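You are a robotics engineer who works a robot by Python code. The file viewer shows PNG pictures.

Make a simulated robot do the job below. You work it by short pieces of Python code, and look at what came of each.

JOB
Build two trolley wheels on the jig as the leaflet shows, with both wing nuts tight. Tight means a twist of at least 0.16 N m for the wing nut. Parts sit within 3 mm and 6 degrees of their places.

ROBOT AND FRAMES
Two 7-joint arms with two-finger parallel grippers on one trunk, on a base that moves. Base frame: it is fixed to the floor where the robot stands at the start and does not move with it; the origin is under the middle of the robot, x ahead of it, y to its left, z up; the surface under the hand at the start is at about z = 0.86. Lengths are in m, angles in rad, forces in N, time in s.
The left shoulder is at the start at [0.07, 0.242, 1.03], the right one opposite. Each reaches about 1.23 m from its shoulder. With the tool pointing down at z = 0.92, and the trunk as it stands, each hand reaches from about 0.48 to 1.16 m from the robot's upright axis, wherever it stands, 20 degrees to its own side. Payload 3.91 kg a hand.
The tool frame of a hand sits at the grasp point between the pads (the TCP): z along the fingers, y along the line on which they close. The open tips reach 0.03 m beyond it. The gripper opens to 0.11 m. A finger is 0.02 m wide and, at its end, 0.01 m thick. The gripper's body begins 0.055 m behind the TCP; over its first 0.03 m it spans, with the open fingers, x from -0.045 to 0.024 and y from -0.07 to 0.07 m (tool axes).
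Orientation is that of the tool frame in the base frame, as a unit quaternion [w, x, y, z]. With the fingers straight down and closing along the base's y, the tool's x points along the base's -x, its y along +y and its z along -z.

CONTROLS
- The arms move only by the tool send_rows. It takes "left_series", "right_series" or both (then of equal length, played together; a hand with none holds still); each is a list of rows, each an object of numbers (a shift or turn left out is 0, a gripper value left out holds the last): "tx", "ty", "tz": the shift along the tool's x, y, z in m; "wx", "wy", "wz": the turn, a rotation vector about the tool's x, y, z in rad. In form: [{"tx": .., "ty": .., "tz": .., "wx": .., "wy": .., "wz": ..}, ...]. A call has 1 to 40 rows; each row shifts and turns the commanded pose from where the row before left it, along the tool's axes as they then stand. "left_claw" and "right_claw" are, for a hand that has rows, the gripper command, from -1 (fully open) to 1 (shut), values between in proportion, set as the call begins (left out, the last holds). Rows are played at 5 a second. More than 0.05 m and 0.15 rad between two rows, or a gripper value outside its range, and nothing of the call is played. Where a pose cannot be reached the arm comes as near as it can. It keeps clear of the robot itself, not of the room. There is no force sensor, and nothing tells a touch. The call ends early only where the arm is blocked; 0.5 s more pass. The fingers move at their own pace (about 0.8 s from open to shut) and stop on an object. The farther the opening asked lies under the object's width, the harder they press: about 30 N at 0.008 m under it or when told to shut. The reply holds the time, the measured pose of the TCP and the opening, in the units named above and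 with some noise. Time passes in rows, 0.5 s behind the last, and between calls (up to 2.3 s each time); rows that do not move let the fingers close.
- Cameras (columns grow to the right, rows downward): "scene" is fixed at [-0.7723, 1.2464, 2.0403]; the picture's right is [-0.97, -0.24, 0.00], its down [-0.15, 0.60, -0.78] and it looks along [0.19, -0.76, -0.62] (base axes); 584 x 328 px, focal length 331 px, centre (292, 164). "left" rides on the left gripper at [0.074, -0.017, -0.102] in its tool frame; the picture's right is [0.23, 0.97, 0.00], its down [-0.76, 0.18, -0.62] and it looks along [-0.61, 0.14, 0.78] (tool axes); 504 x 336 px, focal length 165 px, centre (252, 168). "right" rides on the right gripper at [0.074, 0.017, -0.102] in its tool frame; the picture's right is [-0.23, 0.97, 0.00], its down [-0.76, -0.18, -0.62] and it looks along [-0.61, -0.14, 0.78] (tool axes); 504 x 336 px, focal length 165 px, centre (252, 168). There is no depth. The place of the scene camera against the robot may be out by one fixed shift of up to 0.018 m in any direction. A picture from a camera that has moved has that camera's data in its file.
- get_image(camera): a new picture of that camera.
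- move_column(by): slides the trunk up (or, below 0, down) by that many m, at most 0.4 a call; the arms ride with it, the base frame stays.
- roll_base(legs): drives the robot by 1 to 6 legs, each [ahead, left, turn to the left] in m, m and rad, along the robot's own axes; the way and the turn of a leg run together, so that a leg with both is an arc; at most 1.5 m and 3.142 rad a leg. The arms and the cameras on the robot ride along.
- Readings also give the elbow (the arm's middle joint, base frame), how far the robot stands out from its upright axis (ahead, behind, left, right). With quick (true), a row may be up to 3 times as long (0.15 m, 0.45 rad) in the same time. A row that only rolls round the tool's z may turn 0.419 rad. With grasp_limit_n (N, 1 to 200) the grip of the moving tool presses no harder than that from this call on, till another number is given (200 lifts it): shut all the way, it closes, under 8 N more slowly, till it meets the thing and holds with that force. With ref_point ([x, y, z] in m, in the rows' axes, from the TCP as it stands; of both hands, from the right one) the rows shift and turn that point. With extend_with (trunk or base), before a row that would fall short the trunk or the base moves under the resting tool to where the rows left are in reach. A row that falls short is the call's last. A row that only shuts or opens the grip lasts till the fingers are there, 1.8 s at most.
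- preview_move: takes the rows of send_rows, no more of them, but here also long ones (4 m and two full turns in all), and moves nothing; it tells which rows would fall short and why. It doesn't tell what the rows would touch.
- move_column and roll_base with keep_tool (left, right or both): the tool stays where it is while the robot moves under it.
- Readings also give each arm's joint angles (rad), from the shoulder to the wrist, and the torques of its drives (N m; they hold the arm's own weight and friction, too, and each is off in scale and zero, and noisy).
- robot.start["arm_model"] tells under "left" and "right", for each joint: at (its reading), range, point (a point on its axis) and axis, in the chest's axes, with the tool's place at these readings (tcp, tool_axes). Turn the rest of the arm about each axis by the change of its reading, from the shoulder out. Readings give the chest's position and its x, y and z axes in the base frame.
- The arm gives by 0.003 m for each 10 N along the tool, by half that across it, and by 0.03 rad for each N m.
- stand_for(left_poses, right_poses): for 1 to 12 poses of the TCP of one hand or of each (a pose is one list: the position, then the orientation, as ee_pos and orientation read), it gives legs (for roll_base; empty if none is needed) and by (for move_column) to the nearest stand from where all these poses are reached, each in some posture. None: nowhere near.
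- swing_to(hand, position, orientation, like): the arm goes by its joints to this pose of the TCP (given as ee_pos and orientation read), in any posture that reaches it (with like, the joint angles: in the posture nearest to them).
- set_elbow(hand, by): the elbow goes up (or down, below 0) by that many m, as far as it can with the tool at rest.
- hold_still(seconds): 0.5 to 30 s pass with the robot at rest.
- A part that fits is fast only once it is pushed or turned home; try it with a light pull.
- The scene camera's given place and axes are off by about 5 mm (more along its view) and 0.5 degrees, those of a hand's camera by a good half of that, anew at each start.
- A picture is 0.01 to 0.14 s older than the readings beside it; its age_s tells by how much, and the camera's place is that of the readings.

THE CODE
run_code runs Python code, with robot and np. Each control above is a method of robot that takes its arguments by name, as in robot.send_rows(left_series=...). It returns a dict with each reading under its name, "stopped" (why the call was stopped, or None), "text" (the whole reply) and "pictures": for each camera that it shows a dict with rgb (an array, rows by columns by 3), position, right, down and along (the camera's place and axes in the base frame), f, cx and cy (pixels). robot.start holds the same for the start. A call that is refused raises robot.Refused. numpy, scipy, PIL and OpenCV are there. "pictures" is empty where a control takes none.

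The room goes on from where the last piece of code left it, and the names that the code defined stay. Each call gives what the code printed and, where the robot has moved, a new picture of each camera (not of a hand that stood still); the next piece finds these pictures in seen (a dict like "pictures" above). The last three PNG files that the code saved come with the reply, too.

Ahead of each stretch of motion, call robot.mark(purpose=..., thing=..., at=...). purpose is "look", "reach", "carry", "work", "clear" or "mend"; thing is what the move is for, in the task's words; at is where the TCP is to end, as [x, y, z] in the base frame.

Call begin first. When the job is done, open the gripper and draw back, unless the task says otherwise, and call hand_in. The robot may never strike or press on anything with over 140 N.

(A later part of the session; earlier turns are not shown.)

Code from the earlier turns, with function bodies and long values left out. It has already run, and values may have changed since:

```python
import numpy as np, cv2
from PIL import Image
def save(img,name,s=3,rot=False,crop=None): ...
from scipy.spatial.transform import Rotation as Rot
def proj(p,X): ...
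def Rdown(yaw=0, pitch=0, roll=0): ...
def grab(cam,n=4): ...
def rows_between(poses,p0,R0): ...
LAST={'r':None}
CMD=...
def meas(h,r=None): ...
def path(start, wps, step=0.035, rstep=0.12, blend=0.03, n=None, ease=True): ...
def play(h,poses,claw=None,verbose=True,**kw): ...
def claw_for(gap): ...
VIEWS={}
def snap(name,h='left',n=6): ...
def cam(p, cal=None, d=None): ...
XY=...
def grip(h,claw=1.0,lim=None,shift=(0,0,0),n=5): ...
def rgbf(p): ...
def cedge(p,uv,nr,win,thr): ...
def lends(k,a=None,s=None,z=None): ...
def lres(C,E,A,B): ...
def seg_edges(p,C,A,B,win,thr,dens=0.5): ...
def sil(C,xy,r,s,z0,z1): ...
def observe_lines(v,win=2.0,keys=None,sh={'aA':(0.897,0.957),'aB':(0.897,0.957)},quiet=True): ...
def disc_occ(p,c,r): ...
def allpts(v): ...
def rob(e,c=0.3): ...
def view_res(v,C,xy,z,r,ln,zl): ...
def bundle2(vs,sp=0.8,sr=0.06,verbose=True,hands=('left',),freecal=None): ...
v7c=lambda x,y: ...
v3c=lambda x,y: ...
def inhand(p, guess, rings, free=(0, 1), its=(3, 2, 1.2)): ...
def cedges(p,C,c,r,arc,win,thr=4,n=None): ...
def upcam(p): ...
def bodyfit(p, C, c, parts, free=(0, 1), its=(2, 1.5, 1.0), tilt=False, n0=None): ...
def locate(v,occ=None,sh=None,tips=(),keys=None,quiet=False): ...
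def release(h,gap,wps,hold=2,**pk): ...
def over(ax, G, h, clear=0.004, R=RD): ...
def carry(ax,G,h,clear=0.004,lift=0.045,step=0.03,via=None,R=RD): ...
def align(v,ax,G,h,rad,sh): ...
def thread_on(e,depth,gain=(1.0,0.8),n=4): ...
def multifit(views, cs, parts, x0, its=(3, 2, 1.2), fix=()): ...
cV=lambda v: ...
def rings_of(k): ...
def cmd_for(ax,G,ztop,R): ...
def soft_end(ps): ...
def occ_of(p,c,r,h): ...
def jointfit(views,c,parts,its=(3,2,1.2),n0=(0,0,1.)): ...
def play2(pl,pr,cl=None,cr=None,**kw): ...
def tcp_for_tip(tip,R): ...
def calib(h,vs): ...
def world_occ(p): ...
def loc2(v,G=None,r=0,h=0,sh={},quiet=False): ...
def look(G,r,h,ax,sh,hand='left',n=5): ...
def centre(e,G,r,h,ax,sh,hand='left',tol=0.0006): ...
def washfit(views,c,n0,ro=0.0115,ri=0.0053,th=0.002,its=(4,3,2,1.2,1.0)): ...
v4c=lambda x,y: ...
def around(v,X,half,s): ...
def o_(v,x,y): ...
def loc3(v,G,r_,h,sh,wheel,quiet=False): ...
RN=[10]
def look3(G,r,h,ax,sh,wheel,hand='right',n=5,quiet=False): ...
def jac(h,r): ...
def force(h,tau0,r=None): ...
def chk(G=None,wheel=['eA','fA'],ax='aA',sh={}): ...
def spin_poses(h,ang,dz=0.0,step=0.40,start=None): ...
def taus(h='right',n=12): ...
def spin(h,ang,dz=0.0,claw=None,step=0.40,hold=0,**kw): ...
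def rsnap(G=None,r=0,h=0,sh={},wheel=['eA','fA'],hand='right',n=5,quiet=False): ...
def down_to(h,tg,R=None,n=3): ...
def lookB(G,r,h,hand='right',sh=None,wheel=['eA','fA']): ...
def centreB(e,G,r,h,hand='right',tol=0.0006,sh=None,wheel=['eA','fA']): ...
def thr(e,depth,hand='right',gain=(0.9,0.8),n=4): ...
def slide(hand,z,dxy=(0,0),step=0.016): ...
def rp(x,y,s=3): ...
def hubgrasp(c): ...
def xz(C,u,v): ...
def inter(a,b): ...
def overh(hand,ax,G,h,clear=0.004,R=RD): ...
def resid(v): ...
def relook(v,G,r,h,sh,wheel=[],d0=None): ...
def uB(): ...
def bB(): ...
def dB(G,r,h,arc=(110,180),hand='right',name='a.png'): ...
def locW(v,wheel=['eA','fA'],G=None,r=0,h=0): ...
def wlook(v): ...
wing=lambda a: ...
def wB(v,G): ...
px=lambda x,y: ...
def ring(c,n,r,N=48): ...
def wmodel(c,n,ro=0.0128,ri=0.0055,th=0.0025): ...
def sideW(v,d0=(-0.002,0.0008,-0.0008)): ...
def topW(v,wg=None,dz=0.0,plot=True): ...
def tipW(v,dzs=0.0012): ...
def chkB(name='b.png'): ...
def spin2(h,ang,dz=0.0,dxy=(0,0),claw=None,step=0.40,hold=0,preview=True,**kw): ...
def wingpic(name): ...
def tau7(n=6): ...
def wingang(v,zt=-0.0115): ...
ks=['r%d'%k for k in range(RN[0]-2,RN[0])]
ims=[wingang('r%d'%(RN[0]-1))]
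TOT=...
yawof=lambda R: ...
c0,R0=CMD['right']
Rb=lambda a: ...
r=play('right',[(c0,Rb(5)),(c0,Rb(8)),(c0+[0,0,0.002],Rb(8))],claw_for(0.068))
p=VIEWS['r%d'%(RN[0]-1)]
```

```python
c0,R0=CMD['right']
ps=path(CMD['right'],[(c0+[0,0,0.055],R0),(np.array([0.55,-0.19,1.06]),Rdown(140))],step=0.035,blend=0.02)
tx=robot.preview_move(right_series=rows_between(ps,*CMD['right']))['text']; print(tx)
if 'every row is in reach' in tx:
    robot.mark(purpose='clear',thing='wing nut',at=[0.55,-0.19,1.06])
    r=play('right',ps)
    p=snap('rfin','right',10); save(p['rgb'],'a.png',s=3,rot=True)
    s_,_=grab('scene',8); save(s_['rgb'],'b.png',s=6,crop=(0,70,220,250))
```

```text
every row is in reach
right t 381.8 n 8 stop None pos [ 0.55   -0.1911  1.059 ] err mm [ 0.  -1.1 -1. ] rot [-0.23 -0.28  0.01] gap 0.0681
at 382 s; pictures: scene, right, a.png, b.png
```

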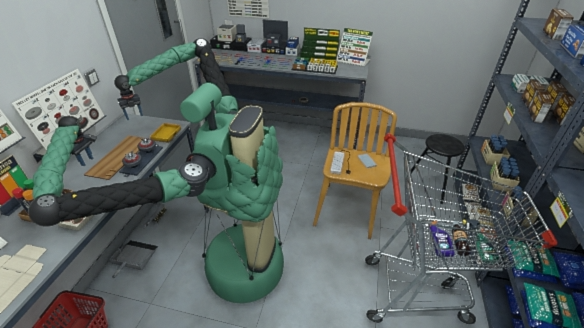

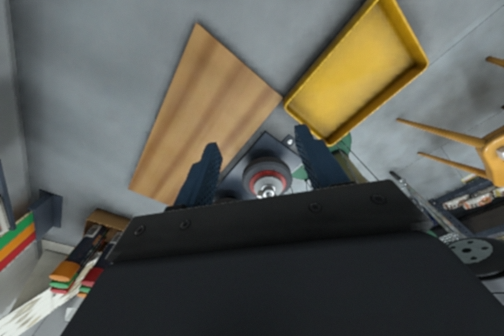

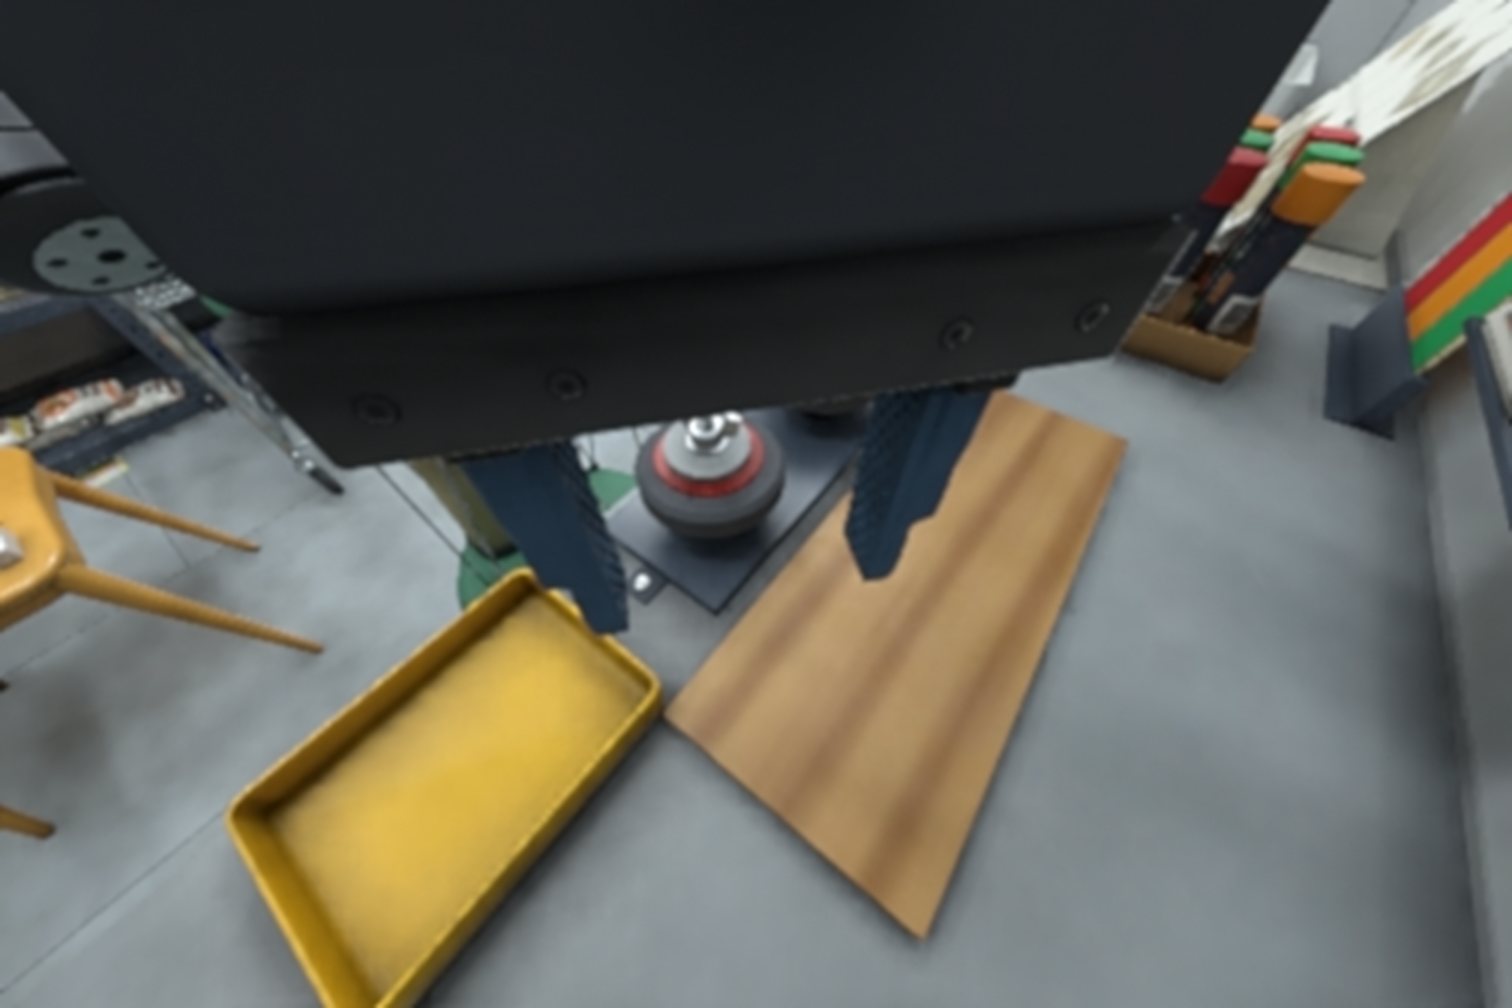

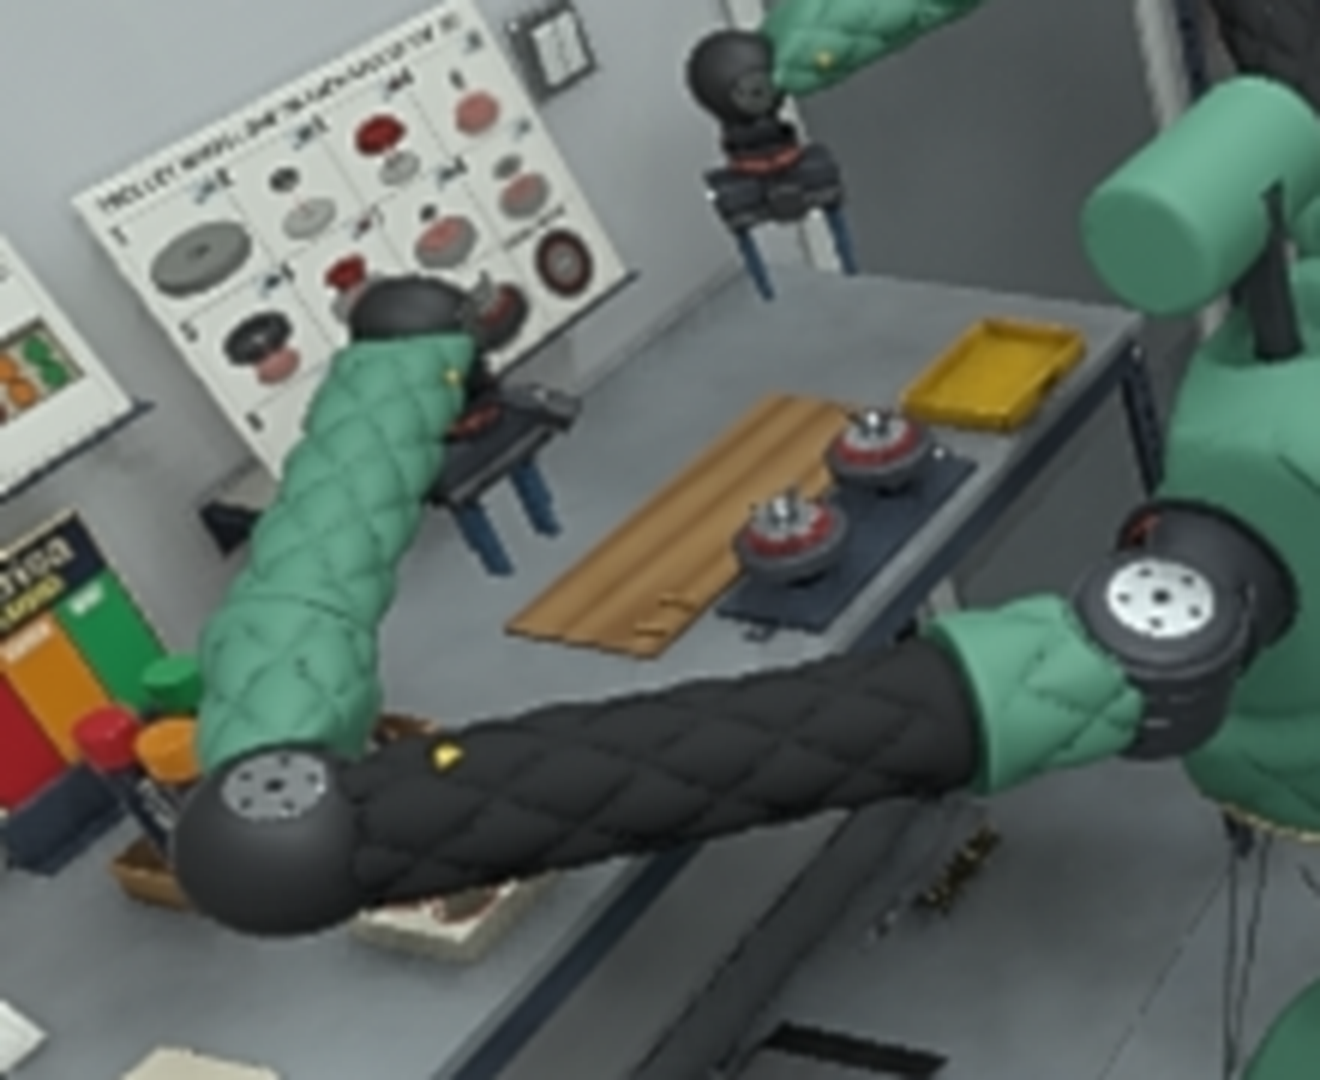

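```python
s0=robot.start['pictures']['scene']['rgb']
Image.fromarray(np.vstack([cv2.resize(x,None,fx=2.2,fy=2.2,interpolation=cv2.INTER_LANCZOS4) for x in (s0,s_['rgb'])])).save('a.png')
def ortho(v,c,z):
    q=VIEWS[v]; C=cam(q); xs=c[0]+np.arange(0.04,-0.04,-0.0002); ys=c[1]+np.arange(0.04,-0.04,-0.0002); X,Y=np.meshgrid(xs,ys,indexing='ij')
    uv=proj(C,np.stack([X.ravel(),Y.ravel(),np.full(X.size,z)],1)).reshape(*X.shape,2).astype(np.float32)
    im=cv2.remap(q['rgb'],uv[...,0]-0.5,uv[...,1]-0.5,cv2.INTER_CUBIC).copy()
    for s in(-1,1): cv2.circle(im,(int(200-s*140*np.sin(np.radians(75))),int(200-s*140*np.cos(np.radians(75)))),3,(0,255,0),-1)
    return im
ks=['v80','r%d'%(RN[0]-6),'r%d'%(RN[0]-5)]
Image.fromarray(np.hstack([ortho(k,XY['aA'],0.9645) for k in ks])).save('b.png')
print(LAST['r']['left_finger_gap'],LAST['r']['right_finger_gap'])
```

```text
0.0454 0.0681
at 382 s; pictures: a.png, b.png
```

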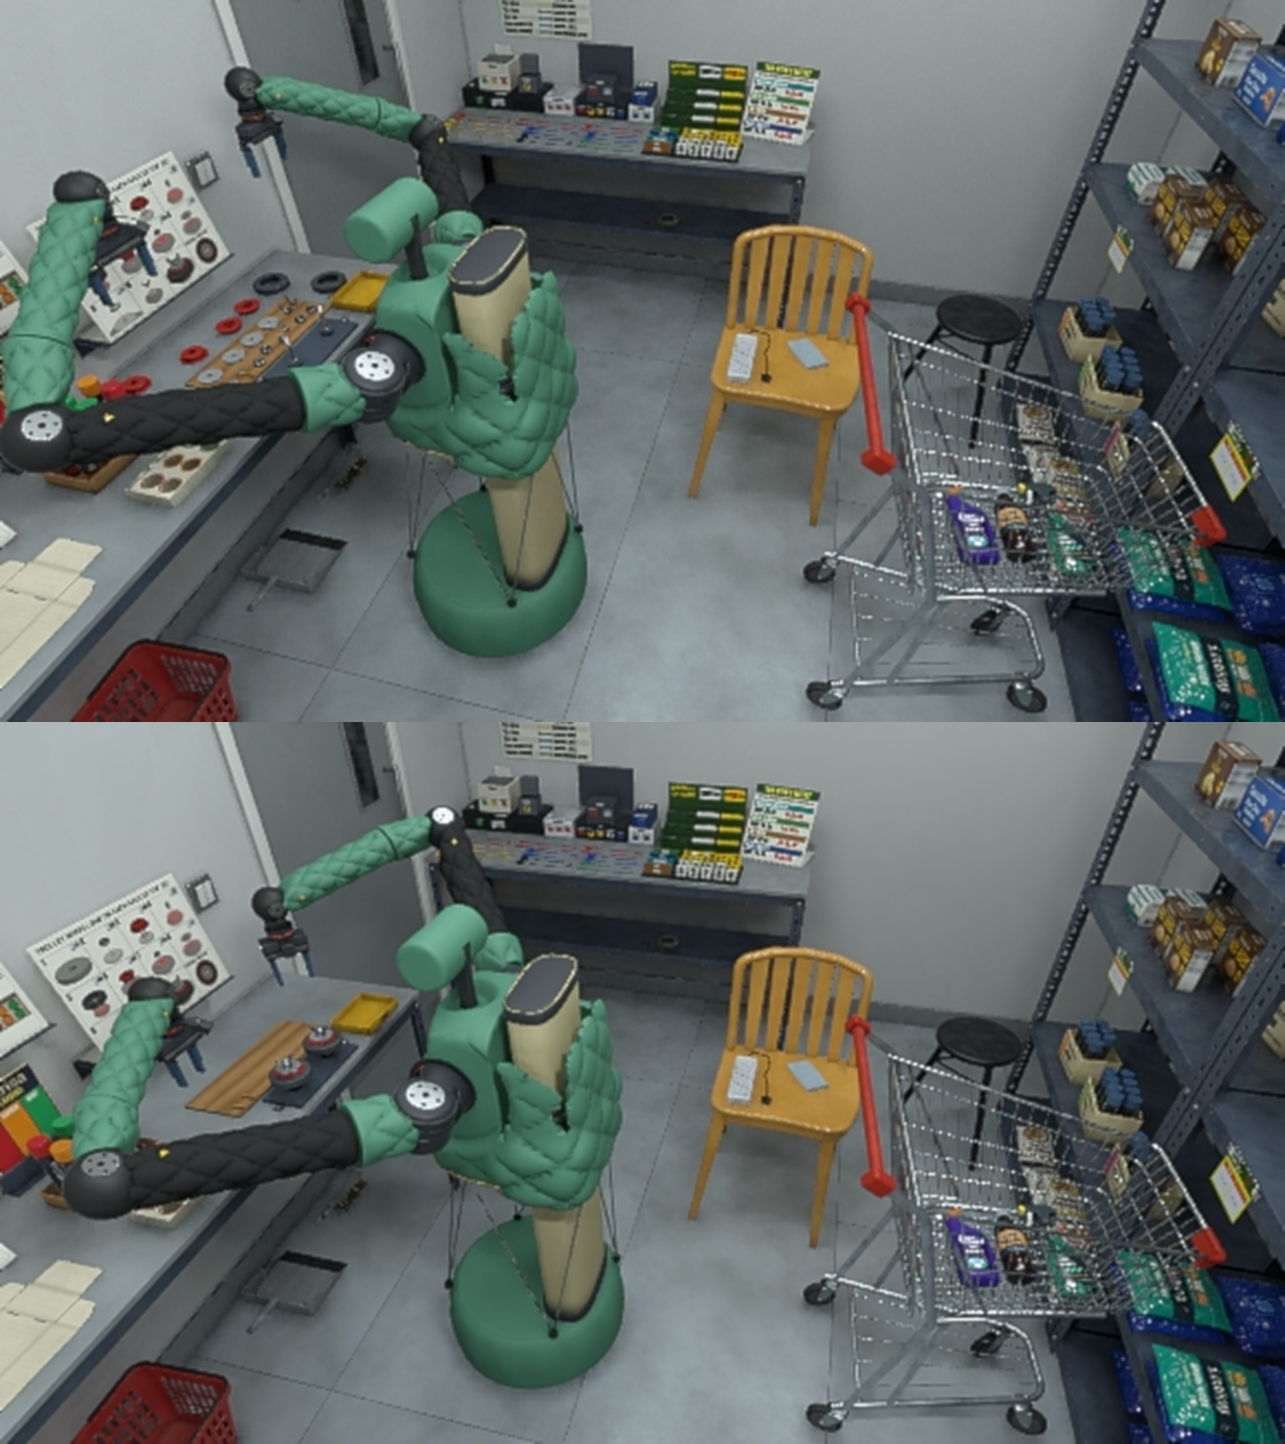

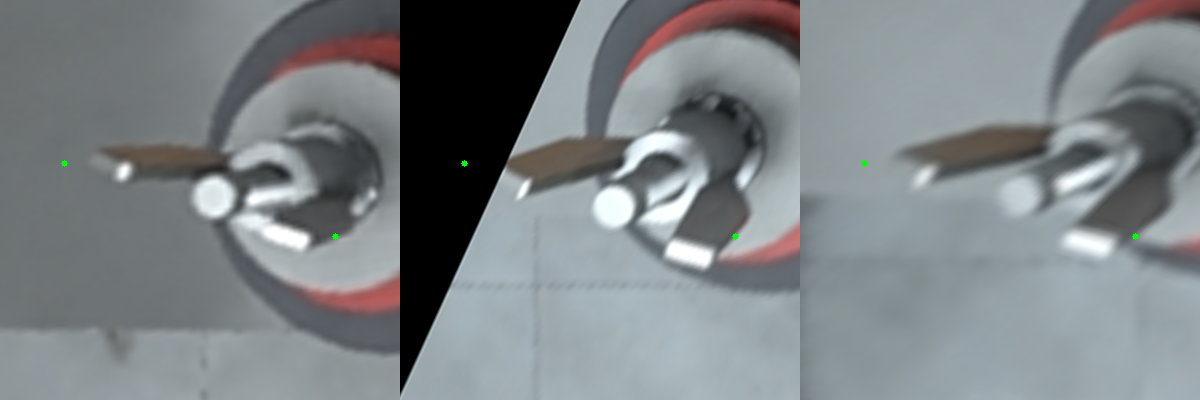

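```python
ks=[]
for k,q in VIEWS.items():
    if q.get('hand')=='right' and k[0]=='r' and k[1:].isdigit() and 25<=int(k[1:])<=33: print(k,q['cmd'][0].round(4),round(q['gap'],4)); ks.append(k)
ims=[ortho(k,XY['aA'],0.9645) for k in ks[1:7]]
while len(ims)<6: ims.append(ims[0]*0)
Image.fromarray(np.vstack([np.hstack(ims[:3]),np.hstack(ims[3:6])])).save('b.png')
```

```text
r25 [0.4393 0.0572 0.9773] 0.0189
r26 [0.4393 0.0572 0.9779] 0.0601
r27 [0.4393 0.0572 0.9777] 0.0344
r28 [0.5   0.04  1.008] 0.0679
r29 [ 0.6172 -0.0109  0.927 ] 0.0679
r30 [ 0.6166 -0.0121  0.9015] 0.055
r31 [ 0.495 -0.074  1.014] 0.055
r32 [ 0.4392 -0.0862  1.0023] 0.055
r33 [ 0.4384 -0.0874  1.0023] 0.055
at 382 s; pictures: b.png
```

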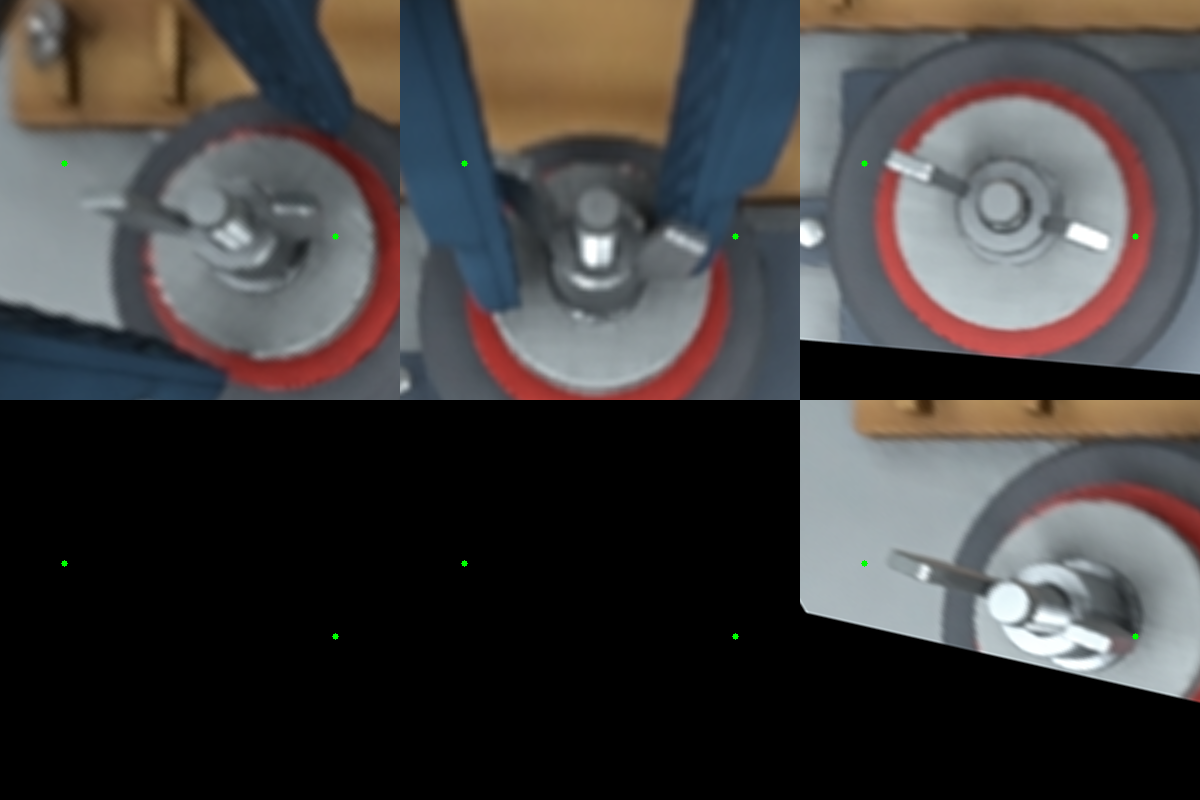

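Request:
hand_in()

```text
Handed in.
```

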